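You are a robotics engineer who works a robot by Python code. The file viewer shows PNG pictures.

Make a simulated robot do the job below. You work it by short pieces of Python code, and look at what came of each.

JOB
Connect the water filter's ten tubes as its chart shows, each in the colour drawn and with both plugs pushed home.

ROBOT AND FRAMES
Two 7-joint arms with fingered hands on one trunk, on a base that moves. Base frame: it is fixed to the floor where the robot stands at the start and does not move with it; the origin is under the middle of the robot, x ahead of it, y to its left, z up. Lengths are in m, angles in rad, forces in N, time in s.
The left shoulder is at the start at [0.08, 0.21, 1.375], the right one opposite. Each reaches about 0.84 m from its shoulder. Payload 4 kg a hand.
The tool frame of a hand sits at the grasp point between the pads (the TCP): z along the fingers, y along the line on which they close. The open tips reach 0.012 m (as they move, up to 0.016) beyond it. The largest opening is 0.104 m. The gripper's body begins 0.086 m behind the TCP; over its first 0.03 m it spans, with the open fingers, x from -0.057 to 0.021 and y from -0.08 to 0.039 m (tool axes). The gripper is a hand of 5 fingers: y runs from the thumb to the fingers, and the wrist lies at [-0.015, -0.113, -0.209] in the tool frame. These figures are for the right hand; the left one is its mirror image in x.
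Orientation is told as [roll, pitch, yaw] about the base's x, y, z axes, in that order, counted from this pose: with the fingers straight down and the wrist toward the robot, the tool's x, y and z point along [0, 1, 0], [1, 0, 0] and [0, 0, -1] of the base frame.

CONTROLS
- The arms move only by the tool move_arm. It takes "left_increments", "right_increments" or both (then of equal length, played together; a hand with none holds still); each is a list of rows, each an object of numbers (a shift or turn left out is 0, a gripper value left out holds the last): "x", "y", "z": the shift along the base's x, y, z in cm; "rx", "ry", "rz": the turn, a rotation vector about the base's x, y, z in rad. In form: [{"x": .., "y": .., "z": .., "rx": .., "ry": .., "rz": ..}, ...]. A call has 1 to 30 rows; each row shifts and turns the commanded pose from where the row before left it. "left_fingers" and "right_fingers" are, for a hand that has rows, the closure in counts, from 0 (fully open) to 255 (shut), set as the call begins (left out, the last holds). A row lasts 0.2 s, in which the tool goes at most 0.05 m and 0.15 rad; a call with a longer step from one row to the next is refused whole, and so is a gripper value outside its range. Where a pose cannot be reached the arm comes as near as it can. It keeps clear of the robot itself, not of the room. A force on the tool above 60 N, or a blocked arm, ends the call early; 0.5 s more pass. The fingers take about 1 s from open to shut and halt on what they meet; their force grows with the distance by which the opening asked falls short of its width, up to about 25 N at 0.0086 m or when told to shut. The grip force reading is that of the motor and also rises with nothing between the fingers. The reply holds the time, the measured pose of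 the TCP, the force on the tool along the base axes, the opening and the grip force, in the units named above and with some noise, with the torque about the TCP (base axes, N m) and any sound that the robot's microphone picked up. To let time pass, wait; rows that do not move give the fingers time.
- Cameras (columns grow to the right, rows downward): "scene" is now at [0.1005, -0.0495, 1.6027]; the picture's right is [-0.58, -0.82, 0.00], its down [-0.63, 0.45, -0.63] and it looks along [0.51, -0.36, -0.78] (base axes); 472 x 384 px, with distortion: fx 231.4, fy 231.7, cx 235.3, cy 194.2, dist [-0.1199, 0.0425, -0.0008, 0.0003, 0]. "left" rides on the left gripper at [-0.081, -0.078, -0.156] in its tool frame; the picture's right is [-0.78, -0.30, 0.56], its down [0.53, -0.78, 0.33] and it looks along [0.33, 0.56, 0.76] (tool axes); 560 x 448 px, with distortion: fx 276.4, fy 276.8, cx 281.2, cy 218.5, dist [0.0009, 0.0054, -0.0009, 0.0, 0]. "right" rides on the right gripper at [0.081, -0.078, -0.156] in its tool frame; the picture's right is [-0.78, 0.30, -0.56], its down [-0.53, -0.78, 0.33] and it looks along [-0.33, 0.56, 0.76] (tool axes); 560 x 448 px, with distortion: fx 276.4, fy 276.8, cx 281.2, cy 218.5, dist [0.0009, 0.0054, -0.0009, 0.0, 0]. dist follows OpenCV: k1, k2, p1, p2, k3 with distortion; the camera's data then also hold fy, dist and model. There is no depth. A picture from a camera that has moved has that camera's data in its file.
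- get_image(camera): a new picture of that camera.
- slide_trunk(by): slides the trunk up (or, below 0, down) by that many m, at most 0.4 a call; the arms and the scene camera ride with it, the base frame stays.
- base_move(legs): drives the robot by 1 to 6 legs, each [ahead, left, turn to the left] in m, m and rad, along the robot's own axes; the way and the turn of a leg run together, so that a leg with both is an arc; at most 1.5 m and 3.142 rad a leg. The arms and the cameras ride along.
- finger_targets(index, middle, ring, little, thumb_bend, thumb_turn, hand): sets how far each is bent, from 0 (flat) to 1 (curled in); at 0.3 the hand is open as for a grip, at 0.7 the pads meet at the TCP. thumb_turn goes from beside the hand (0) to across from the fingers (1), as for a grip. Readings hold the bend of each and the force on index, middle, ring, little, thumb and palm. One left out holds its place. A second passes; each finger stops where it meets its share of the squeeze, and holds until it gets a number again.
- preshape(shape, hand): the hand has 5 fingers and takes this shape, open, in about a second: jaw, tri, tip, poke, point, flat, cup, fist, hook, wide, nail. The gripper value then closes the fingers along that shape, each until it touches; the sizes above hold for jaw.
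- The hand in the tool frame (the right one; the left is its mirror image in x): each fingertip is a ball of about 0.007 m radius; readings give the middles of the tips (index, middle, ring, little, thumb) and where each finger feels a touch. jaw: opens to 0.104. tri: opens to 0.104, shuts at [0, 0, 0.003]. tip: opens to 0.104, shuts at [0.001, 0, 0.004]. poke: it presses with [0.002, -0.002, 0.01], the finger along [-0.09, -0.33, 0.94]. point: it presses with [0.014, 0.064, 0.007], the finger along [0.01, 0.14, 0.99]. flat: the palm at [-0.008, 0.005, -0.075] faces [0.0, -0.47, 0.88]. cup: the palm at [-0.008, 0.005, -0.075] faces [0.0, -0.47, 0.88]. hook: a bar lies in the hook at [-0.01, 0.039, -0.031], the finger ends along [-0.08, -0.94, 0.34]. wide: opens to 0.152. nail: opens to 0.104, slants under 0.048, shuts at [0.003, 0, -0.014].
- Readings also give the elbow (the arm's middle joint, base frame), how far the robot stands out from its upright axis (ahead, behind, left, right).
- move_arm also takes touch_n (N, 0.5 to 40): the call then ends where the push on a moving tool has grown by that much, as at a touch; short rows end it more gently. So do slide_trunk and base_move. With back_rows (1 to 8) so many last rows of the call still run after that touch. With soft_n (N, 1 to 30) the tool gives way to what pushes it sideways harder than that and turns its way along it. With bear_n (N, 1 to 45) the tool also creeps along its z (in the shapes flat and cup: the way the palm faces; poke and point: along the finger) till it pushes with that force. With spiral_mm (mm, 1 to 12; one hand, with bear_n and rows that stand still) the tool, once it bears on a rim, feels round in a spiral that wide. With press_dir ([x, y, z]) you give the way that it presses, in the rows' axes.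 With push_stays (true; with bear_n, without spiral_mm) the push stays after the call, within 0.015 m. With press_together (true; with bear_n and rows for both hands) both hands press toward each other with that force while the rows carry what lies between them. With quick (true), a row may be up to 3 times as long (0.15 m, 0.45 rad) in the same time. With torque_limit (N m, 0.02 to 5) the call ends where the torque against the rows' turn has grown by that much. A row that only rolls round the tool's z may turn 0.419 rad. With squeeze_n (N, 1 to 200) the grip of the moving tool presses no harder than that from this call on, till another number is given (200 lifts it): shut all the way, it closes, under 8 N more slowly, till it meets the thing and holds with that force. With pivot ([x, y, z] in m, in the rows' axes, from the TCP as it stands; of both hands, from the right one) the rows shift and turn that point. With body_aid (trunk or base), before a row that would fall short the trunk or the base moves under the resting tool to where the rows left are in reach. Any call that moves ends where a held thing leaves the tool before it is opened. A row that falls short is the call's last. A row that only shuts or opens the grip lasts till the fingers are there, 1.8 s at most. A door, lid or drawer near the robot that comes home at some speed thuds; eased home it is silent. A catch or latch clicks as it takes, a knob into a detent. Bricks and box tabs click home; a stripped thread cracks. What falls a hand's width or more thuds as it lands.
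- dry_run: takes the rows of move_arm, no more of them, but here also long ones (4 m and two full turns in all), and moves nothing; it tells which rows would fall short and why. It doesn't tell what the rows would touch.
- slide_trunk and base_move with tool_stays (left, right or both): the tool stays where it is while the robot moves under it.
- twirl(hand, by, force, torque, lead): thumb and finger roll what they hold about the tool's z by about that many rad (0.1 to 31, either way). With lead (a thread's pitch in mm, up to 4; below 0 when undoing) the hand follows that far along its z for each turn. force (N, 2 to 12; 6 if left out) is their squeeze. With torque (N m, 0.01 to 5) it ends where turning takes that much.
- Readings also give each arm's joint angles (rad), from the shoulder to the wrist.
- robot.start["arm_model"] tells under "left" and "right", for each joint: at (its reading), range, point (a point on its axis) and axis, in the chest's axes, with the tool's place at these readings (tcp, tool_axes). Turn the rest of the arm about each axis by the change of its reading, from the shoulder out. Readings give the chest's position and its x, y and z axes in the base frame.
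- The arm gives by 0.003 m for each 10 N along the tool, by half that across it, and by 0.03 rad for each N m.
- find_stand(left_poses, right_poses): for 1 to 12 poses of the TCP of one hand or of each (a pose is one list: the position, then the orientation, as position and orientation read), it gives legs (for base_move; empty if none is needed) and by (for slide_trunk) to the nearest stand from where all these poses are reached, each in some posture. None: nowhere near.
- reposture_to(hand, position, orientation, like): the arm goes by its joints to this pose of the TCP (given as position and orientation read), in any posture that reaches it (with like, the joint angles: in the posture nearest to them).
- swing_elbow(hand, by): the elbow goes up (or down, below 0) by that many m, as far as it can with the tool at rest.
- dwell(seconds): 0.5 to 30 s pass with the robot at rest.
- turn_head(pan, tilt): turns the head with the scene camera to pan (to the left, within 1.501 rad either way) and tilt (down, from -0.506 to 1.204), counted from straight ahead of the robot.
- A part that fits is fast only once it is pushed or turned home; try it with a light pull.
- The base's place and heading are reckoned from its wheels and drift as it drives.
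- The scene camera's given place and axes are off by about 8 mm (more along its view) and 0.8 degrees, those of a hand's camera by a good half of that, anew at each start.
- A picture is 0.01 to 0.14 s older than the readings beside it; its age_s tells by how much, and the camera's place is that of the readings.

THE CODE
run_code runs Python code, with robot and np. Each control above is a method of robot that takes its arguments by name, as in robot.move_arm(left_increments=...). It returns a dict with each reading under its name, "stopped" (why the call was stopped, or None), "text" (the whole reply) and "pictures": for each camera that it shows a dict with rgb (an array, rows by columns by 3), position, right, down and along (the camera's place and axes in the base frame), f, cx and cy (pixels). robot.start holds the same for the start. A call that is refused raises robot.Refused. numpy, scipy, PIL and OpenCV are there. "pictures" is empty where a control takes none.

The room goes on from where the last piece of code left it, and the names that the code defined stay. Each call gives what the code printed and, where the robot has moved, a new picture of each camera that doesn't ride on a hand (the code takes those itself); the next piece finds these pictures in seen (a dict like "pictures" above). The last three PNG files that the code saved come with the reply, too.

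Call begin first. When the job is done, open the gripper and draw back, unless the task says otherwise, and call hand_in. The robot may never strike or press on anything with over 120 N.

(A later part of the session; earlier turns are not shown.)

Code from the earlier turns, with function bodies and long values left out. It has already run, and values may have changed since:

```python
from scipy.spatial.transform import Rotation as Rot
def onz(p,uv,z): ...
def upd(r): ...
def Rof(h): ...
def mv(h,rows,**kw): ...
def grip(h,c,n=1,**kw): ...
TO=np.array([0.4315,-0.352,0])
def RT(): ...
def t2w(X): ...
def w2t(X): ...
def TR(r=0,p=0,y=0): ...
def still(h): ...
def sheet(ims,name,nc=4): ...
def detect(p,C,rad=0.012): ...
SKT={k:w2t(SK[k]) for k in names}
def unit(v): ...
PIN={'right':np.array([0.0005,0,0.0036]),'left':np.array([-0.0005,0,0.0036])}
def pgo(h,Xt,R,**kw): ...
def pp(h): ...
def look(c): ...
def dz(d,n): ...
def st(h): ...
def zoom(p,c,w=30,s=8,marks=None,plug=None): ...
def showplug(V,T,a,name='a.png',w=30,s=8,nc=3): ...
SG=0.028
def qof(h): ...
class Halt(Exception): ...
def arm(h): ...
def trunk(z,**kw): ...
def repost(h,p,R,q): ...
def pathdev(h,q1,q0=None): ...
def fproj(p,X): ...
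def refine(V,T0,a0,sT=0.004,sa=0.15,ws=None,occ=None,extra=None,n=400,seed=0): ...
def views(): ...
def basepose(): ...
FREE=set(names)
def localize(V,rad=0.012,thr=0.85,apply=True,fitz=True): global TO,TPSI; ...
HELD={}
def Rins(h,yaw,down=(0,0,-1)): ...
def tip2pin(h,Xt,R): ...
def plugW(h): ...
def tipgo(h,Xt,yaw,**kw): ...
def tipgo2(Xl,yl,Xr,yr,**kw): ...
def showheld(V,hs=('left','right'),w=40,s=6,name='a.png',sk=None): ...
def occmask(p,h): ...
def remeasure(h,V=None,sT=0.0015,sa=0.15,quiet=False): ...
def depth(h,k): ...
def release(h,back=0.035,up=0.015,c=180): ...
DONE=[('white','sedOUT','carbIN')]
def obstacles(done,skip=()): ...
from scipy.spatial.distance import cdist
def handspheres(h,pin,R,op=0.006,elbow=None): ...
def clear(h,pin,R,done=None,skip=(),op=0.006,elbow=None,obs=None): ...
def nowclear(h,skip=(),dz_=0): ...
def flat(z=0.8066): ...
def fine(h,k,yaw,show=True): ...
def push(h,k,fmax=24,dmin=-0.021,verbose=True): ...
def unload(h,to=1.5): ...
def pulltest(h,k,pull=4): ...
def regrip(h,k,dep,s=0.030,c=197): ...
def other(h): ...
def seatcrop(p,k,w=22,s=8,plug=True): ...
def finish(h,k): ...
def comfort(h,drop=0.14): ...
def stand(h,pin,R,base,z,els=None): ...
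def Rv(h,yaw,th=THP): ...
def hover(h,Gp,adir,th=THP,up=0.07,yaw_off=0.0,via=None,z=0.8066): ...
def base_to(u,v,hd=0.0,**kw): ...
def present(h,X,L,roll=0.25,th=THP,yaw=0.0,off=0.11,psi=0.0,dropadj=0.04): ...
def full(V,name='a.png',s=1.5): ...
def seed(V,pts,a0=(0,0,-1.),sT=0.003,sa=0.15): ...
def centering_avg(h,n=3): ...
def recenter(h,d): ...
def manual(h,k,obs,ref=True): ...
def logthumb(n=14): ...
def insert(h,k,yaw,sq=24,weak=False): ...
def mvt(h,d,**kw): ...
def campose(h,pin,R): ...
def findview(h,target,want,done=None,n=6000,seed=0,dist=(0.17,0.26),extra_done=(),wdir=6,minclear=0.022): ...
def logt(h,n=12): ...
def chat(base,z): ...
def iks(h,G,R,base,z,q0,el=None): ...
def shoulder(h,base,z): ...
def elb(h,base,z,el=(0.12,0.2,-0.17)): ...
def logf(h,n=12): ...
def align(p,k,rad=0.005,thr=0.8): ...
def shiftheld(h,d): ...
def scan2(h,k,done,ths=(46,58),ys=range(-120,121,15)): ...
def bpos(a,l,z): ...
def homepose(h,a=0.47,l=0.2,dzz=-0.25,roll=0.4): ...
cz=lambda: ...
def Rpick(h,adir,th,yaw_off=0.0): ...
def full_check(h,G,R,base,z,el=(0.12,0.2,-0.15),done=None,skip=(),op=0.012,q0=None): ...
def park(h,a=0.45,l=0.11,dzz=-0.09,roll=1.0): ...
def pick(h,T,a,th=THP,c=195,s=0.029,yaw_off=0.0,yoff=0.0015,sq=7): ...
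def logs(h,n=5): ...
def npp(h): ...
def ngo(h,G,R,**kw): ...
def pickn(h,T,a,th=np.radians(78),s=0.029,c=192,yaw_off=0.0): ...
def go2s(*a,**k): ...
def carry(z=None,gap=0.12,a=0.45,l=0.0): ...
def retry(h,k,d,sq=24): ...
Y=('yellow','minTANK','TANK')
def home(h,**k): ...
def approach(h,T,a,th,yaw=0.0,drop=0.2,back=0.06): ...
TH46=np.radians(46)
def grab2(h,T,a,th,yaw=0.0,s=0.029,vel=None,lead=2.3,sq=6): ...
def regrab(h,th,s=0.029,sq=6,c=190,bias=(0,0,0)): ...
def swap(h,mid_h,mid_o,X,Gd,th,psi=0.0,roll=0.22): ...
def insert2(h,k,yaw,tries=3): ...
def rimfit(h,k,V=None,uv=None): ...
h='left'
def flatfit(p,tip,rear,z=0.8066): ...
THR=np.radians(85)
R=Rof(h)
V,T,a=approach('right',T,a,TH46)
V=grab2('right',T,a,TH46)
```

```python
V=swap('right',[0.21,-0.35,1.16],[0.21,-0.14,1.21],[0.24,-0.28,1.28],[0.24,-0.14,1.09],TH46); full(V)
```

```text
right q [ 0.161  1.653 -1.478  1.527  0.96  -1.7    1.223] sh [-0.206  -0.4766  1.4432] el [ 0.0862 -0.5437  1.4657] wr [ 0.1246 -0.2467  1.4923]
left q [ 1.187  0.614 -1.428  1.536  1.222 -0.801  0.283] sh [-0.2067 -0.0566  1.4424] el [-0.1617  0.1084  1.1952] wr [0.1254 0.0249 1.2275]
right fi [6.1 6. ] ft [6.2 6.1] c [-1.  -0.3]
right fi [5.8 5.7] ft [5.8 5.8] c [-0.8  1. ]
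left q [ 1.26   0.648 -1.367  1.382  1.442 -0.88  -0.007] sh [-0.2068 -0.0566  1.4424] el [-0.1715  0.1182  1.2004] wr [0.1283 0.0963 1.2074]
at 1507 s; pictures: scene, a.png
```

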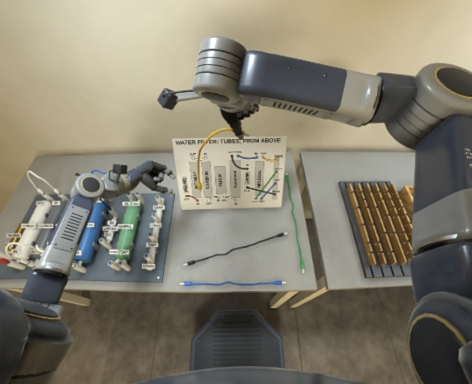

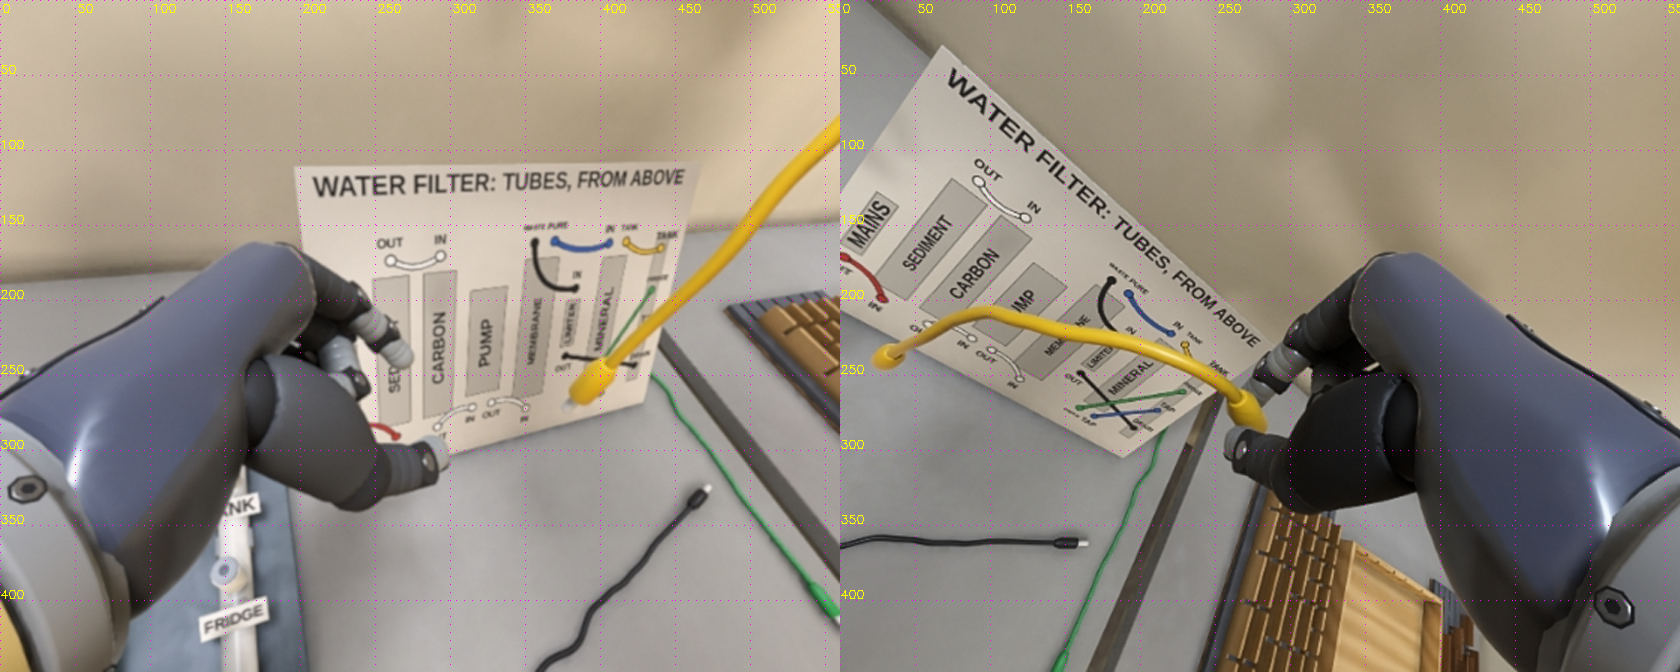

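```python
V=views(); T,a=seed(V,{0:(394,254),1:(31,238),2:(199,185)},sT=0.004)
V=grab2('left',T,a,np.radians(45),yaw=np.radians(10)); arm('left')
import shutil; shutil.copy('a.png','b.png')
carry(1.14,gap=0.115,a=0.48); comfort('left',0.18); comfort('right',0.18); logs('left',3); logs('right',3)
def stereo(n=3):
    L_={'left':[],'right':[]}
    for i in range(n):
        still('left'); V=views()
        for h in L_: remeasure(h,V); L_[h].append(HELD[h])
    for h in L_: HELD[h]=(np.mean([x[0] for x in L_[h]],0),unit(np.mean([x[1] for x in L_[h]],0))); print(h,HELD[h])
    showheld(V[:2],w=32,s=6); return V
V=stereo()
```

```text
[ 0.2284 -0.159   1.0782] [0.0005 0.0011 0.0012]
refine [ 0.2235 -0.1582  1.0497] [-0.0251  0.0176 -0.9995] [np.float64(0.5), np.float64(0.5), np.float64(0.4)]
refine [ 0.2261 -0.1576  1.0517] [-0.0018  0.0091 -1.    ] [np.float64(0.52), np.float64(0.51), np.float64(0.38)]
adj [-0.0005  0.0009  0.0025] seen drift [0.5 0.1 0.4]
closed after 2.1 s
left fi [6.5 6.1 6.1 6.1 6. ] ft [6.6 6.2 6.  6.1 6.2] c [-1.   0.8]
left q [ 1.286  0.459 -1.527  1.688  0.784 -0.794  0.627] sh [-0.207  -0.0571  1.4422] el [-0.1894  0.0749  1.1726] wr [ 0.0907 -0.0198  1.2275]
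left fi [6.5 6.5 6.6] ft [6.4 6.5 6.5] c [ 0.6 -0.8]
right fi [6.  6.1 6. ] ft [6.1 6.2 6.2] c [0.1 0.6]
refine [ 0.1913 -0.2128  1.1409] [-0.0222 -0.0179 -0.9996] [np.float64(0.5), np.float64(0.43)]
left tip [ 0.019  -0.0028  0.0259] axis [ 0.6884 -0.0073  0.7253] theta 43.5 s_grip 0.0297 off [ 0.0002 -0.0004 -0.0002]
refine [ 0.1912 -0.3284  1.1425] [-0.0617  0.0037 -0.9981] [np.float64(0.41), np.float64(0.5)]
right tip [-0.018  -0.0038  0.0212] axis [-0.7199 -0.0697  0.6906] theta 46.2 s_grip 0.0262 off [-0.     -0.0001 -0.0001]
refine [ 0.1912 -0.2129  1.141 ] [-0.0228 -0.0204 -0.9995] [np.float64(0.5), np.float64(0.43)]
left tip [ 0.0189 -0.0028  0.0259] axis [ 0.6865 -0.0079  0.727 ] theta 43.4 s_grip 0.0296 off [ 0.0002 -0.0003 -0.0002]
refine [ 0.1916 -0.3287  1.1439] [-0.0405  0.0039 -0.9992] [np.float64(0.44), np.float64(0.5)]
right tip [-0.0172 -0.0034  0.0201] axis [-0.7206 -0.0485  0.6916] theta 46.2 s_grip 0.0248 off [0.0002 0.0001 0.0002]
refine [ 0.1908 -0.2139  1.1414] [-0.0061 -0.066  -0.9978] [np.float64(0.5), np.float64(0.42)]
left tip [ 0.0178 -0.0033  0.0262] axis [0.6525 0.0085 0.7577] theta 40.7 s_grip 0.0292 off [-0.      0.0006  0.    ]
refine [ 0.1917 -0.3288  1.144 ] [-0.0372  0.005  -0.9993] [np.float64(0.44), np.float64(0.5)]
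right tip [-0.0171 -0.0033  0.02  ] axis [-0.72   -0.0452  0.6925] theta 46.1 s_grip 0.0247 off [0.0002 0.0001 0.0002]
left (array([ 0.0186, -0.0029,  0.026 ]), array([ 0.676 , -0.0022,  0.7369]))
right (array([-0.0174, -0.0035,  0.0204]), array([-0.7202, -0.0545,  0.6916]))
at 1525 s; pictures: scene, b.png, a.png
```

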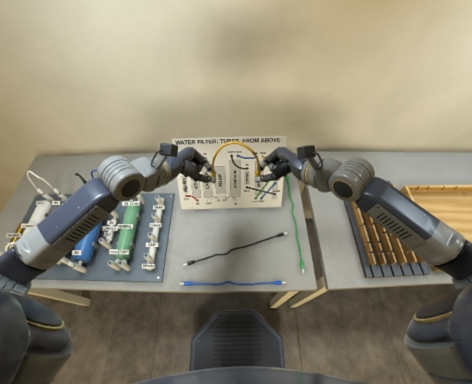

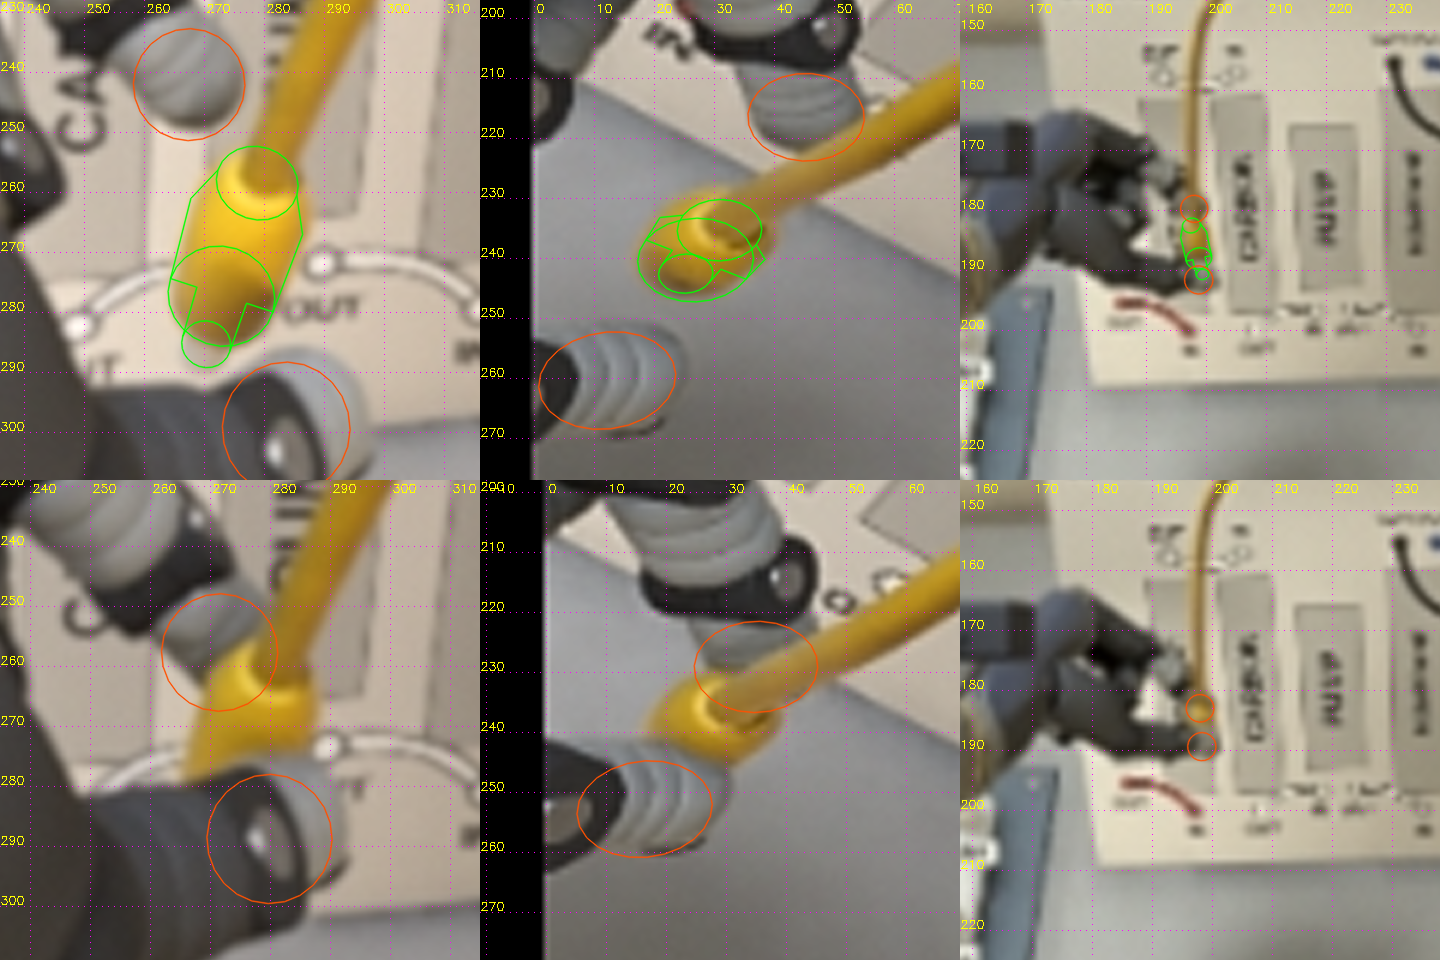

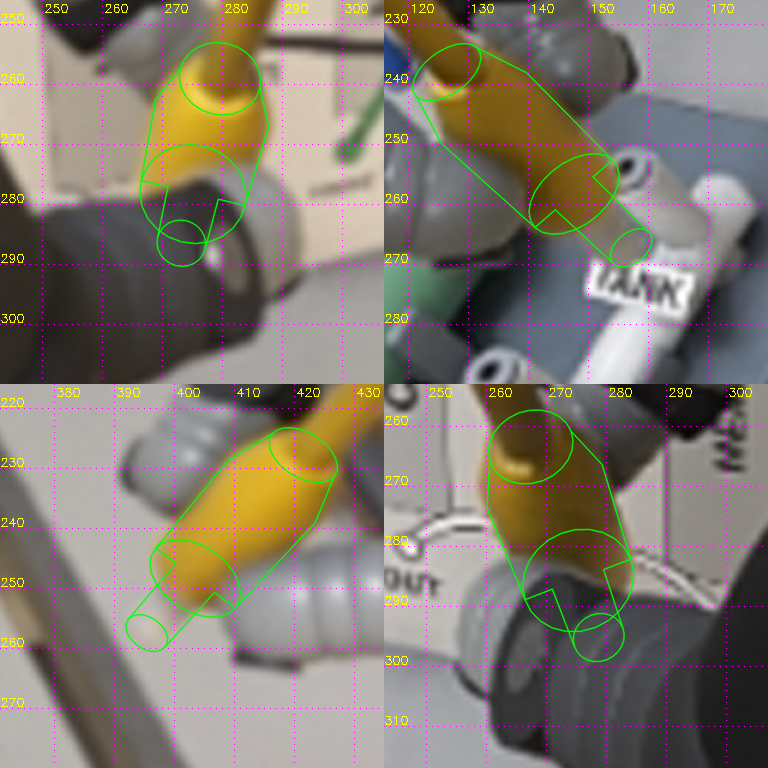

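```python
def raymiss(cam,X,S,r):
    d=unit(X-cam); L_=np.linalg.norm(X-cam); t=np.clip((S-cam)@d,0.03,L_-0.004); return (np.linalg.norm(cam+t[:,None]*d-S,axis=1)-r).min()
def waitpose(o,k,yaw_h,box,yaws,L,Dg=0,n=4000,seed=0,done=None,minclear=0.018,twmax=110,top=4,prefer=None):
    "o waits with its plug while other(o) inserts at k"
    h=other(o); rng=np.random.default_rng(seed); Rh=Rins(h,yaw_h); ph=tip2pin(h,SKT[k]+[0,0,0.009],Rh)
    Xh,rh,_=handspheres(h,ph,Rh,0.0); Xh2,rh2,_=handspheres(h,ph-[0,0,0.024],Rh,0.01)
    ob=obstacles(DONE if done is None else done); ob2=(np.vstack([ob[0],np.c_[Xh,rh],np.c_[Xh2,rh2]]),np.r_[ob[1],['hand']*(2*len(rh))]); out=[]
    m=ob[1]!=k
    for i in range(n):
        P_=np.array([rng.uniform(*box[0]),rng.uniform(*box[1]),rng.uniform(*box[2])]); y=np.radians(rng.uniform(*yaws))
        dd=np.linalg.norm(P_-SKT[k])
        if dd<0.08 or dd>L-0.1: continue
        dLR=(SKT[k]-P_) if o=='left' else (P_-SKT[k]); nn=np.degrees(np.arctan2(dLR[1],dLR[0]))+90; nn=(nn+180)%360-180
        tw=np.degrees(y+yaw_h)-2*nn-Dg
        if abs(tw)>twmax: continue
        R=Rins(o,y); pin=tip2pin(o,P_,R); cp=campose(o,pin,R); cam=w2t(cp['position']); u=fproj(cp,t2w(SKT[k])[None])[0]; x=u[0] if o=='left' else 560-u[0]
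        if not(20<x<530 and 30<u[1]<420): continue
        Xo,ro,tg=handspheres(o,pin,R,0.0); mo=tg!='cam'; S=np.vstack([Xh,Xo[mo],ob[0][m,:3]]); r=np.r_[rh,ro[mo],ob[0][m,3]]
        vis=min(raymiss(cam,SKT[k]+[0,0,0.009],S,r),raymiss(cam,SKT[k],S,r))
        if vis<0.004: continue
        c=clear(o,pin,R,obs=ob2,op=0.003)
        if c[0]<minclear: continue
        el=np.degrees(np.arcsin(unit(cam-SKT[k])[2]))
        out.append((-min(vis,0.012)*100-min(c[0],0.035)*30+abs(tw)/150+el/60+(0 if prefer is None else abs(np.degrees(y)-prefer)/60),P_,y,round(vis,3),c,round(tw),round(el),np.round(u)))
    out.sort(key=lambda c:c[0])
    for c in out[:top]: print(np.round(c[1],3),round(np.degrees(c[2])),*c[3:])
    return out
for yr_ in (-20,-30):
    print(yr_,clear('right',tip2pin('right',SKT['TANK']-[0,0,0.016],Rins('right',np.radians(yr_))),Rins('right',np.radians(yr_)),skip=['TANK']))
    o=waitpose('left','TANK',np.radians(yr_),[(0.15,0.42),(0.05,0.2),(0.905,0.96)],(-40,70),0.245,Dg=10,n=12000,twmax=125,minclear=0.012)
```

```text
-20 (0.012, 'curl', 'chart')
[0.416 0.14  0.909] -38 0.012 (0.059, 'wrist', 'arch memW') 27 50 [417. 286.]
[0.394 0.147 0.926] -36 0.01 (0.04, 'thumb', 'arch memP') 11 52 [393. 280.]
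[0.383 0.143 0.906] -39 0.011 (0.031, 'thumb', 'arch memP') 2 50 [386. 261.]
[0.396 0.15  0.93 ] -34 0.01 (0.041, 'thumb', 'arch memP') 13 53 [396. 285.]
-30 (0.022, 'curl', 'chart')
[0.416 0.14  0.909] -38 0.011 (0.059, 'wrist', 'arch memW') 17 50 [417. 286.]
[0.394 0.147 0.926] -36 0.009 (0.04, 'thumb', 'arch memP') 1 52 [393. 280.]
[0.396 0.15  0.93 ] -34 0.009 (0.041, 'thumb', 'arch memP') 3 53 [396. 285.]
[0.409 0.144 0.921] -32 0.009 (0.046, 'wrist', 'arch memW') 16 52 [412. 298.]
at 1525 s; pictures: none, as the robot has not moved
```

```python
for yr_ in (-25,-60,-75):
    print(yr_,clear('right',tip2pin('right',SKT['TANK']-[0,0,0.016],Rins('right',np.radians(yr_))),Rins('right',np.radians(yr_)),skip=['TANK']))
    o=waitpose('left','TANK',np.radians(yr_),[(0.15,0.33),(0.05,0.2),(0.905,0.98)],(-10,80),0.245,Dg=10,n=14000,twmax=160,minclear=0.008)
```

```text
-25 (0.017, 'curl', 'chart')
-60 (0.03, 'curl', 'FRIDGE')
-75 (0.014, 'curl', 'FRIDGE')
at 1525 s; pictures: none, as the robot has not moved
```

```python
def aim(h,k,yaw,back=0.024,n=3,side=0.0):
    R=Rins(h,yaw); b=unit((R[:,2]@RT())*[1,1,0]); y=unit((R[:,1]@RT())*[1,1,0])
    tipgo(h,SKT[k]-b*back+y*side+[0,0,0.012],yaw,step=0.008,rstep=0.05); D_=[]
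    for i in range(n):
        still(h); p=look(h); d=detect(p,t2w(SKT[k]),0.006)
        if d is None or d[1]<0.75: print('  no socket',d); continue
        S=w2t(onz(p,d[0],t2w(SKT[k])[2])); D_.append(np.r_[S-w2t(plugW(h)[0]),S-SKT[k]])
    T,a=plugW(h); sheet([zoom(p,fproj(p,((T+t2w(SKT[k]))/2)[None])[0]-[0,8],40,8,plug=(T,a),marks=[t2w(SKT[k])]+([t2w(S)] if D_ else []))],'b.png',1)
    if not D_: raise Halt('socket not seen')
    print('aim',np.round(np.array(D_)*1000,1).tolist()); d=np.mean(D_,0)[:3]
    for i in range(4): mvt(h,[d[0]/4,d[1]/4,(d[2]+0.005)/4*(i>=0)])
    dd=depth(h,k); shiftheld(h,-dd*[1,1,0]); return b,y
def search(h,k,b,y,sq=24,pat=None):
    pat=pat or [(0,0),(1.9,0),(-1.9,0),(0.9,1.6),(-0.9,1.6),(-0.9,-1.6),(0.9,-1.6),(3.7,0),(-3.7,0),(2.8,1.6),(2.8,-1.6),(-2.8,-1.6),(-2.8,1.6),(0,3.2),(0,-3.2)]
    cur=np.zeros(3)
    for pb,py in pat:
        off=(b*pb+y*py)/1000
        if np.abs(off-cur).max()>0: mv(h,dz(0.002,2)); mvt(h,off-cur); cur=off
        print((pb,py),end=' '); res=push(h,k,fmax=6,dmin=-0.007)
        if res!='rim': break
    if res in('rim','stopped'): return res
    if res!='snap': grip(h,255,1,squeeze_n=sq); res=push(h,k)
    if res=='snap': finish(h,k)
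    return res
yr=np.radians(-35); yl=np.radians(55); WL=np.array([0.235,0.135,0.95])
Rl=Rins('left',yl); Rr=Rins('right',yr); pl=tip2pin('left',WL,Rl); pr=tip2pin('right',SKT['TANK']-[0,0,0.016],Rr)
Xl,rl,tl=handspheres('left',pl,Rl); 
for dz_ in (0,0.03):
    Xr,rr,tr=handspheres('right',pr+[-0.014*(dz_>0),-0.02*(dz_>0),dz_],Rr); D_=cdist(Xl,Xr)-rl[:,None]-rr[None]; i,j=np.unravel_index(D_.argmin(),D_.shape); print('hands',D_.min(),tl[i],tr[j])
for base,z in [((-0.27,0.02,0.1),1.31),((-0.25,0.0,0.15),1.31)]:
    full_check('left',pl,Rl,base,z,el=(0.1,0.2,-0.16)); full_check('right',pr,Rr,base,z,skip=['TANK'],el=(0.1,0.2,-0.2))
```

```text
hands 0.05434512514201838 thumb cam
hands 0.04989355324296561 cam cam
left [-0.27  0.02  0.1 ] 1.31 [ 0.7   0.82 -1.82  1.83 -0.14 -1.4   2.43] e0.000 m0.57 el [-0.07  0.41  1.11] wr [0.04 0.13 1.13] (0.049, 'index', 'arch memW')
right [-0.27  0.02  0.1 ] 1.31 [ 0.58  0.7  -1.73  1.36 -0.36 -0.91  2.48] e0.000 m0.52 el [-0.01 -0.29  1.08] wr [ 0.12 -0.02  1.02] (0.028, 'curl', 'chart')
left [-0.25  0.    0.15] 1.31 [ 0.75  0.83 -1.87  1.88 -0.15 -1.38  2.42] e0.000 m0.59 el [-0.08  0.41  1.11] wr [0.04 0.13 1.13] (0.049, 'index', 'arch memW')
right [-0.25  0.    0.15] 1.31 [ 0.62  0.69 -1.8   1.43 -0.39 -1.01  2.54] e0.000 m0.46 el [ 0.02 -0.3   1.08] wr [ 0.12 -0.02  1.02] (0.028, 'curl', 'chart')
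at 1525 s; pictures: none, as the robot has not moved
```

```python
base_to(-0.29,0.03,0.1); still('left'); V=views(); localize(V,rad=0.015)
k='TANK'
tipgo2(WL+[0,0,0.14],yl,SKT[k]+[-0.015,-0.02,0.175],yr,step=0.02,rstep=0.06); comfort('left',0.19); comfort('right',0.21); arm('left'); arm('right')
print([ (nowclear('left',dz_=-d),nowclear('right',dz_=-d)) for d in (0.07,0.14)])
trunk(cz()-0.14); still('left'); V=views(); localize(V,rad=0.006); logs('left',2); logs('right',2)
b_,y_=aim('right',k,yr); V=views(); full(V); arm('right')
```

```text
base [-0.296  0.036  0.107]
loc n 7 d [-0.0007  0.0073 -0.0003  0.0028] med 0.53 max 1.65 TOz -0.0011
left q [ 0.597  0.881 -1.747  1.78  -0.068 -1.408  2.443] sh [-0.2343  0.2493  1.441 ] el [-0.0683  0.4144  1.2525] wr [0.042  0.135  1.2656]
right q [ 0.731  0.792 -1.74   1.576 -0.206 -0.969  2.332] sh [-0.1915 -0.1685  1.4413] el [-0.0288 -0.3116  1.233 ] wr [ 0.1039 -0.0426  1.2118]
[((0.079, 'curl', 'arch memW'), (0.081, 'index', 'chart')), ((0.053, 'index', 'arch memW'), (0.053, 'index', 'chart'))]
loc n 4 d [ 0.0021  0.     -0.     -0.0097] med 0.73 max 0.99 TOz -0.0011
left fi [6.7 6.8] ft [6.6 6.6] c [ 0.4 -1.7]
right fi [6.6 6.6] ft [6.5 6.5] c [-0.6 -0.3]
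  no socket (array([253.5864, 292.0938]), 0.7445417046546936, array([ 0.741 , -0.381 ,  0.8816]))
aim [[16.7, 19.9, -10.8, 1.8, -0.2, 0.0], [16.6, 19.9, -10.9, 1.8, -0.3, 0.0]]
right q [ 0.585  0.771 -1.686  1.414 -0.255 -0.937  2.402] sh [-0.1884 -0.1721  1.3018] el [-0.0102 -0.2859  1.0882] wr [ 0.1201 -0.0186  1.0443]
at 1544 s; pictures: scene, b.png, a.png
```

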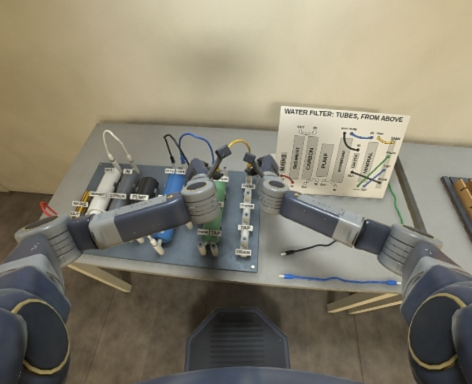

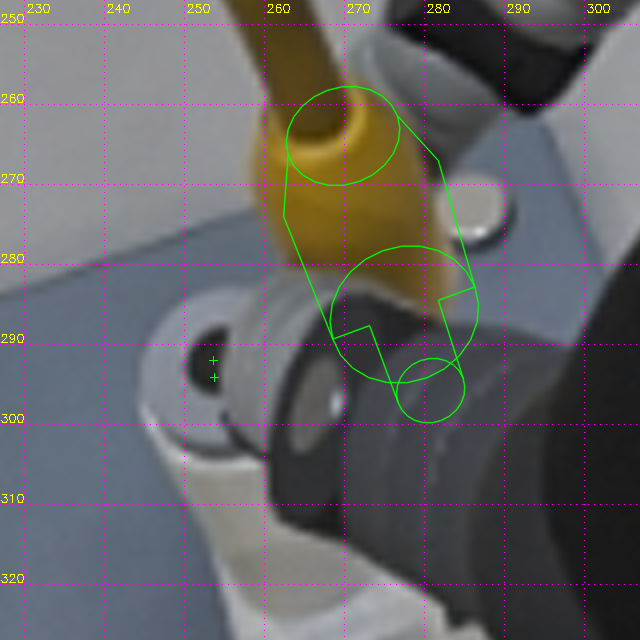

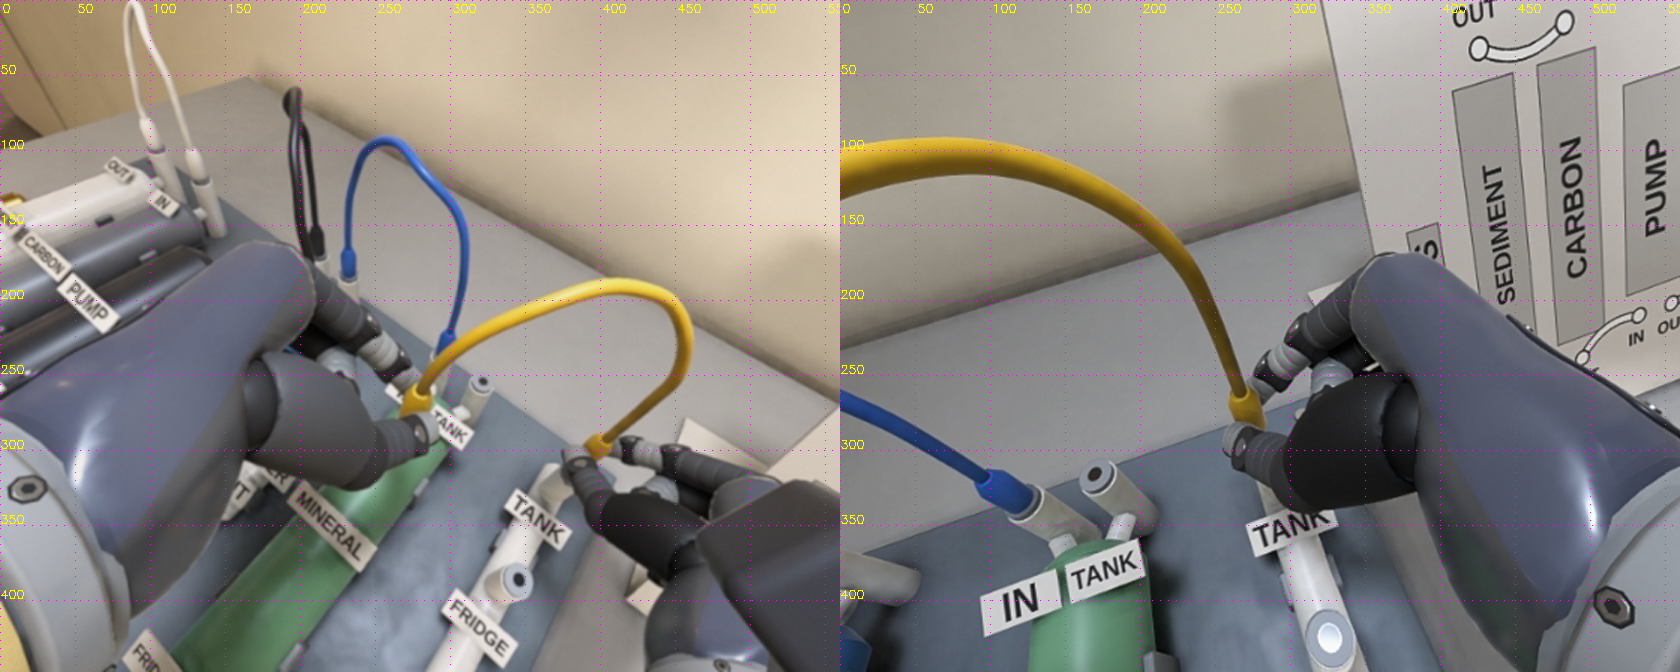

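```python
def ownfit(h,p,sa=0.01):
    T0,a0=plugW(h); d=unit(T0-a0*SG-p['position']); C0=T0-a0*SG
    return refine([p],T0,a0,sT=0.0015,sa=sa,occ=[occmask(p,h)],extra=lambda T,a:0.05*(((T-a*SG-C0)@d)/0.0004)**2,n=250)
def aim(h,k,yaw,back=0.032,n=2,side=0.0):
    R=Rins(h,yaw); b=unit((R[:,2]@RT())*[1,1,0]); y=unit((R[:,1]@RT())*[1,1,0])
    tipgo(h,SKT[k]-b*back+y*side+[0,0,0.010],yaw,step=0.008,rstep=0.05); D_=[]
    for i in range(n):
        still(h); p=look(h); T,a=ownfit(h,p); d=detect(p,t2w(SKT[k]),0.006)
        if d is None or d[1]<0.75: print('  no socket',d); continue
        S=w2t(onz(p,d[0],t2w(SKT[k])[2])); D_.append(np.r_[S-w2t(T),S-SKT[k]])
    sheet([zoom(p,fproj(p,((T+t2w(SKT[k]))/2)[None])[0]-[0,8],40,8,plug=(T,a),marks=[t2w(SKT[k])]+([t2w(S)] if D_ else []))],'b.png',1)
    if not D_: raise Halt('socket not seen')
    print('aim',np.round(np.array(D_)*1000,1).tolist()); d=np.mean(D_,0)[:3]
    for i in range(4): mvt(h,[d[0]/4,d[1]/4,(d[2]+0.005)/4])
    dd=depth(h,k); shiftheld(h,-dd*[1,1,0]); return b,y
b_,y_=aim('right',k,yr)
```

```text
refine [0.2935 0.022  0.8949] [-0.0056  0.001  -1.    ] [np.float64(0.44)]
refine [0.2936 0.0221 0.8949] [-0.0055  0.0018 -1.    ] [np.float64(0.45)]
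aim [[19.1, 22.2, -12.2, 0.8, 0.3, 0.0], [19.0, 22.2, -12.2, 0.8, 0.3, 0.0]]
at 1548 s; pictures: scene, b.png
```

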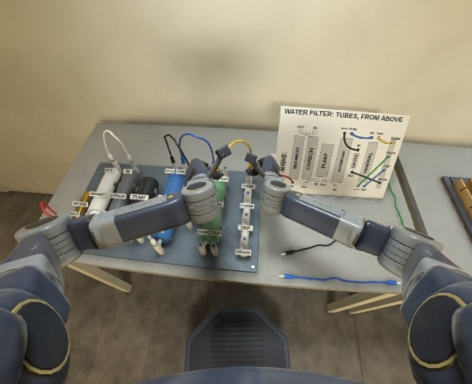

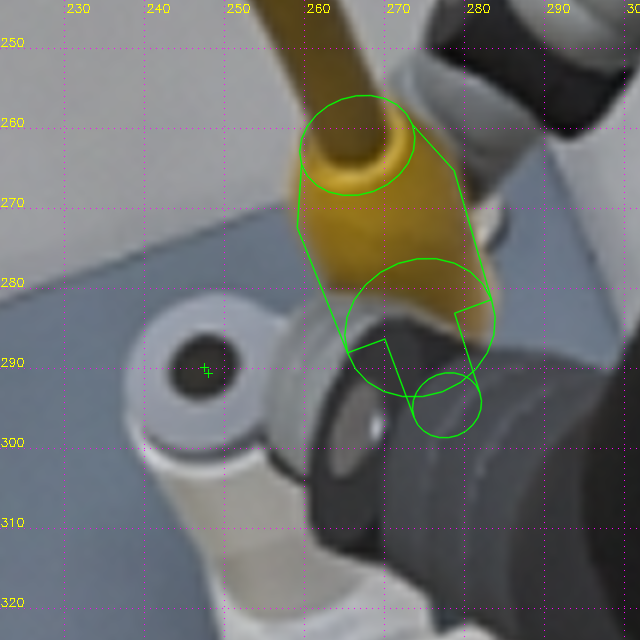

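```python
res=search('right',k,b_,y_); print('RESULT',res); st('right'); logs('left',2)
V=views(); sheet([seatcrop(p,k,w=26,s=9,plug=False) for p in V[:2]],'a.png',2)
```

```text
(0, 0) push TANK force 2.5/-0 0.9/-0 1.0/2 -1.2/4 -3.6/2 -4.6/3 -6.8/5 -7.1/6 | lat [-2.8  1.2] [-1.3 -0. ]
push TANK snap -9.5/4 -9.5/5 -9.9/9 -11.8/10 -11.8/12 -14.2/14 -17.5/12 heard: snap | lat [-3.   2.2] [-0.4 -0.1]
pull TANK F -5.3 moved mm -0.6 depth -15.2 
push TANK force -15.7/-0 -16.0/3 -16.3/7 -16.7/9 -16.4/10 -16.9/15 | lat [-2.7  0.9] [-1.3 -0.3]
RESULT snap
right pp [0.3119 0.0425 0.8919] F [1.8, 1.2, 1.3] gap 0.0033 gf 24.4 ff [24.9, 0.0, 0.0, 0.0, 24.9, 0.0] tips [0.0011, 0.0072, 0.0043] [0.0003, -0.0117, 0.0033] [('right_touch', [[0.0007, 0.0045, 0.0045], None, None, None, [0.0004, -0.0079, 0.003]])]
left fi [6.9 6.8] ft [6.8 6.7] c [-0.3 -1.4]
at 1564 s; pictures: scene, a.png
```

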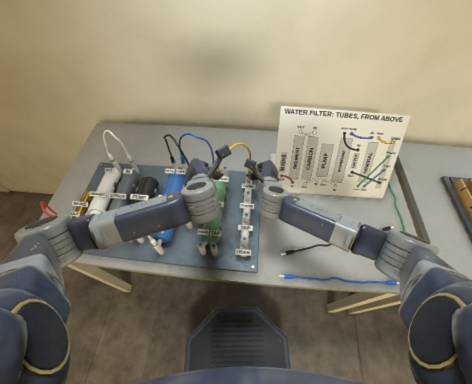

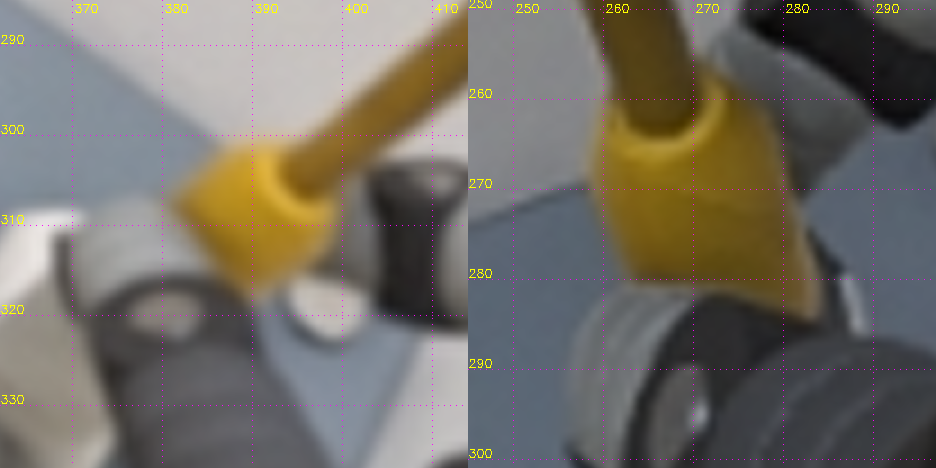

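```python
release('right',back=0.035,up=0.025); FREE.discard(k)
pgo('right',pp('right')+[-0.09,-0.08,0.06],Rof('right'),step=0.025); print(pp('right'))
k='minTANK'
for y in (90,100,110,120):
    R=Rins('left',np.radians(y)); pin=tip2pin('left',SKT[k]-[0,0,0.015],R)
    print(y,clear('left',pin,R,skip=[k],op=0.002),clear('left',pin,R,done=DONE+[Y],skip=[k],op=0.002))
R=Rins('left',np.radians(103)); pin=tip2pin('left',SKT[k]-[0,0,0.015],R)
for base,z in [(basepose(),1.30),((-0.25,-0.08,0.35),1.30),((-0.2,-0.15,0.6),1.30)]:
    full_check('left',pin,R,base,z,skip=[k],el=(0.1,0.15,-0.2),op=0.002,q0=qof('left'))
```

```text
[ 0.1999 -0.065   0.9744]
90 (-0.001, 'index', 'plug minIN') (-0.002, 'thumb', 'plug minTANK')
100 (0.004, 'index', 'plug minIN') (-0.002, 'thumb', 'plug minTANK')
110 (0.008, 'index', 'plug minIN') (-0.002, 'thumb', 'plug minTANK')
120 (0.011, 'index', 'plug minIN') (-0.002, 'thumb', 'plug minTANK')
left [-0.29  0.03  0.11] 1.3 [-0.42  0.93 -0.88  0.51 -0.22 -1.57  2.91] e0.000 m0.10 el [-0.01  0.19  1.11] wr [ 0.2  -0.01  1.04] (0.005, 'index', 'plug minIN')
left [-0.25 -0.08  0.35] 1.3 [-0.33  0.82 -0.97  0.77 -0.27 -1.53  2.78] e0.000 m0.22 el [-0.03  0.17  1.09] wr [ 0.2  -0.01  1.04] (0.005, 'index', 'plug minIN')
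left [-0.2  -0.15  0.6 ] 1.3 [-0.37  0.78 -0.99  0.86 -0.32 -1.44  2.68] e0.000 m0.32 el [-0.06  0.13  1.08] wr [ 0.2  -0.01  1.04] (0.005, 'index', 'plug minIN')
at 1569 s; pictures: scene
```

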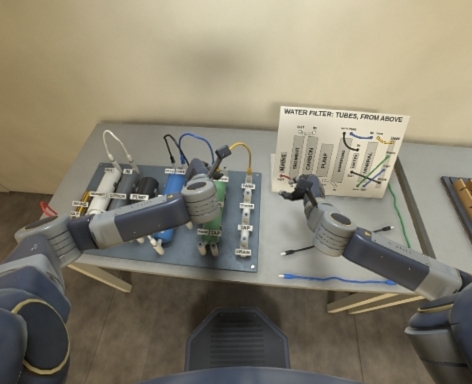

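```python
def base_arc(u,v,hd,**kw):
    u0,v0,h0=basepose(); th=hd-h0; d=Rot.from_euler('z',-h0-th/2).apply([u-u0,v-v0,0])/np.sinc(th/2/np.pi)
    r=upd(robot.base_move(legs=[[float(d[0]),float(d[1]),float(th)]],**kw)); print('base',np.round(basepose(),3),r['stopped'],[l for l in r['text'].split('\n') if 'short' in l or 'reach' in l]); return r
pgo('right',pp('right')+[-0.05,-0.12,0.12],TR(0.9,0,-0.2),step=0.03); park('right',a=0.38,l=0.40,dzz=-0.09); comfort('right',0.15); arm('right')
tipgo('left',[0.295,0.12,0.925],np.radians(78),step=0.012,rstep=0.05); arm('left'); logs('left',2); print(nowclear('left'))
base_arc(-0.19,-0.17,0.7,tool_stays='left'); arm('left'); arm('right'); print(pp('left'),pp('right')); logs('left',2)
V=views(); localize(V,rad=0.012); full(V)
```

```text
Traceback (most recent call last):
  File "code160", line 2, in park
    G,R=homepose(h,a,l,dzz,roll); pgo(h,G,R,step=0.035,rstep=0.1)
                                  ~~~^^^^^^^^^^^^^^^^^^^^^^^^^^^^
  File "code15", line 9, in pgo
    def pgo(h,Xt,R,**kw): return goto(h,t2w(Xt)-R@PIN[h],R,**kw)
                                 ~~~~^^^^^^^^^^^^^^^^^^^^^^^^^^^
  File "code33", line 14, in goto
    if not ok: chk(h,p,R)
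               ~~~^^^^^^^
  File "code33", line 5, in chk
    if np.linalg.norm(e)>tol or np.linalg.norm(er)>rtol: raise Halt(f'{h} short {e} {er} q={qof(h)}')
                                                         ^^^^^^^^^^^^^^^^^^^^^^^^^^^^^^^^^^^^^^^^^^^^
Halt: right short [ 0.0299  0.0717 -0.0597] [-0.0469  0.0151 -0.1688] q=[ 1.859  1.81  -1.915  1.85  -0.147  0.672  2.71 ]
at 1573 s; pictures: scene
```

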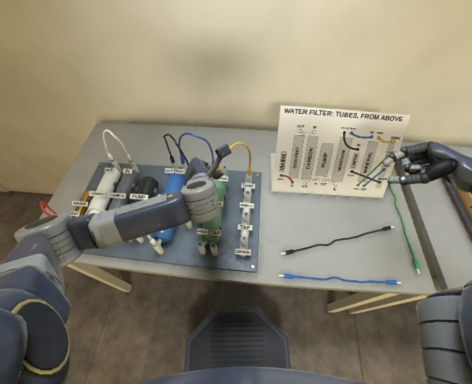

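```python
arm('right'); print(pp('right'))
G,R=homepose('right',0.45,0.28,-0.09,1.0)
q=iks('right',G,R,basepose(),cz(),[1.25,1.0,-1.16,2.08,1.45,-1.05,1.0],elb('right',basepose(),cz(),(0.05,0.22,-0.17))); print(pathdev('right',q))
try: repost('right',t2w(G)-R@PIN['right'],R,q)
except robot.Refused as e: print(e)
arm('right'); print(pp('right')); logs('left',2)
```

```text
right q [ 1.859  1.81  -1.915  1.85  -0.147  0.672  2.71 ] sh [-0.1912 -0.1752  1.2992] el [-0.2605 -0.4572  1.3768] wr [ 0.015  -0.4287  1.2599]
[ 0.1414 -0.2525  1.1482]
right z 1.2981 [ 1.35  0.92 -0.79  1.71  1.72 -1.5   0.48] e0.000 m0.51 el [-0.13 -0.4   1.11] wr [ 0.09 -0.4   1.31]
[[ 0.1378 -0.2561  1.1502]
 [ 0.2417 -0.2681  1.2371]
 [ 0.2998 -0.309   1.2908]
 [ 0.3224 -0.339   1.2861]
 [ 0.3134 -0.3223  1.2452]
 [ 0.2674 -0.2635  1.2123]
 [ 0.1852 -0.2052  1.2096]]
right q [ 1.571  1.208 -1.194  1.721  2.044 -1.169  0.372] sh [-0.1912 -0.1736  1.3026] el [-0.1787 -0.4518  1.1893] wr [ 0.0902 -0.3993  1.3132]
[ 0.1849 -0.2022  1.208 ]
left fi [6.8 6.9] ft [6.7 6.9] c [-1.3 -1.3]
at 1579 s; pictures: scene
```

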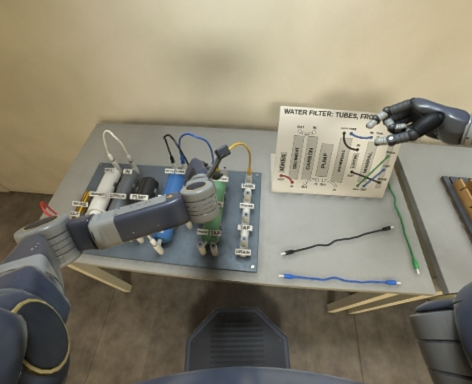

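```python
def base_arc(u,v,hd,**kw):
    u0,v0,h0=basepose(); th=hd-h0; d=Rot.from_euler('z',-h0-th/2).apply([u-u0,v-v0,0])/np.sinc(th/2/np.pi)
    r=upd(robot.base_move(legs=[[float(d[0]),float(d[1]),float(th)]],**kw)); print('base',np.round(basepose(),3),r['stopped'],[l for l in r['text'].split('\n') if 'short' in l or 'reach' in l]); return r
tipgo('left',[0.29,0.12,0.925],np.radians(78),step=0.012,rstep=0.05); arm('left'); logs('left',2); print(nowclear('left'))
base_arc(-0.19,-0.17,0.68,tool_stays='left'); arm('left'); arm('right'); print(pp('left'),pp('right')); logs('left',2)
V=views(); localize(V,rad=0.012); full(V)
```

```text
left q [ 0.117  0.876 -1.442  1.325 -0.068 -1.648  2.688] sh [-0.2367  0.2424  1.3016] el [-0.0185  0.3137  1.1075] wr [0.1119 0.0427 1.1021]
left fi [6.9 7. ] ft [6.7 6.8] c [ 0.1 -1.3]
(0.037, 'index', 'arch memP')
base [-0.193 -0.171  0.678] None []
left q [ 0.18   0.901 -1.593  1.456 -0.038 -1.276  2.457] sh [-0.2609  0.0433  1.3012] el [-0.1221  0.2344  1.1152] wr [0.1098 0.0435 1.1009]
right q [ 1.573  1.206 -1.196  1.726  2.042 -1.168  0.374] sh [ 0.0025 -0.2837  1.3012] el [ 0.1617 -0.5119  1.1874] wr [ 0.36   -0.3228  1.3112]
[0.2863 0.1227 0.9547] [ 0.3339 -0.1061  1.2074]
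left fi [6.9 7. ] ft [6.7 6.8] c [-1.7 -1.2]
loc n 7 d [-0.0055 -0.0014  0.0009  0.0136] med 0.33 max 1.12 TOz -0.0002
at 1588 s; pictures: scene, a.png
```

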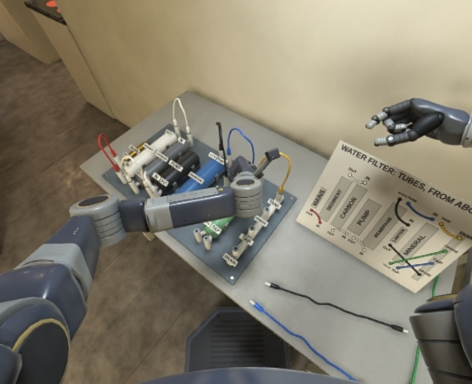

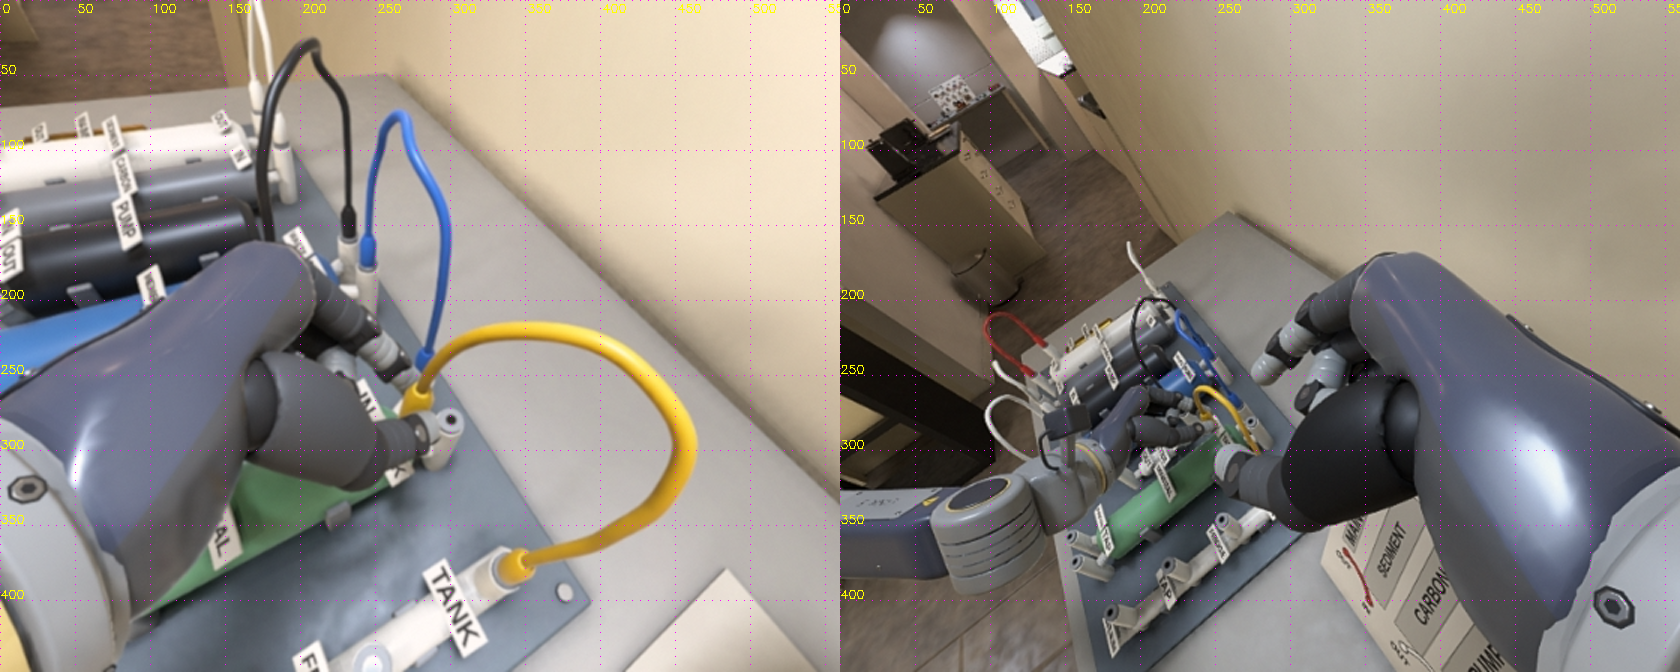

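```python
yl=np.radians(103)
tipgo('left',[0.295,0.122,0.91],yl,step=0.01,rstep=0.05); arm('left'); logs('left',2)
b_,y_=aim('left',k,yl); arm('left'); st('left')
V=views(); full(V)
```

```text
left q [-0.197  0.895 -1.377  1.152 -0.051 -1.63   2.744] sh [-0.2599  0.0514  1.3005] el [-0.062   0.1733  1.1097] wr [ 0.1654 -0.0222  1.087 ]
left fi [6.9 6.9] ft [6.8 6.8] c [-0.8 -1.2]
refine [0.2987 0.1247 0.8939] [ 0.0052  0.0036 -1.    ] [np.float64(0.42)]
refine [0.2987 0.1247 0.894 ] [ 0.0055  0.0027 -1.    ] [np.float64(0.43)]
aim [[31.2, 7.9, -11.2, 0.0, 1.6, -0.0], [31.1, 7.9, -11.3, -0.0, 1.6, -0.0]]
left q [-0.302  0.932 -1.349  0.915 -0.023 -1.475  2.777] sh [-0.2593  0.0513  1.3006] el [-0.0437  0.154   1.118 ] wr [ 0.1988 -0.0148  1.0621]
left pp [0.3283 0.1325 0.916 ] F [0.1, 0.0, -0.8] gap 0.0054 gf 6.7 ff [7.0, 0.0, 0.0, 0.0, 6.9, 0.0] tips [-0.0009, 0.009, 0.0058] [0.0001, -0.0141, 0.0027] [('left_touch', [[-0.0011, 0.0036, 0.0043], None, None, None, [-0.0003, -0.0082, 0.0024]])]
at 1594 s; pictures: scene, b.png, a.png
```

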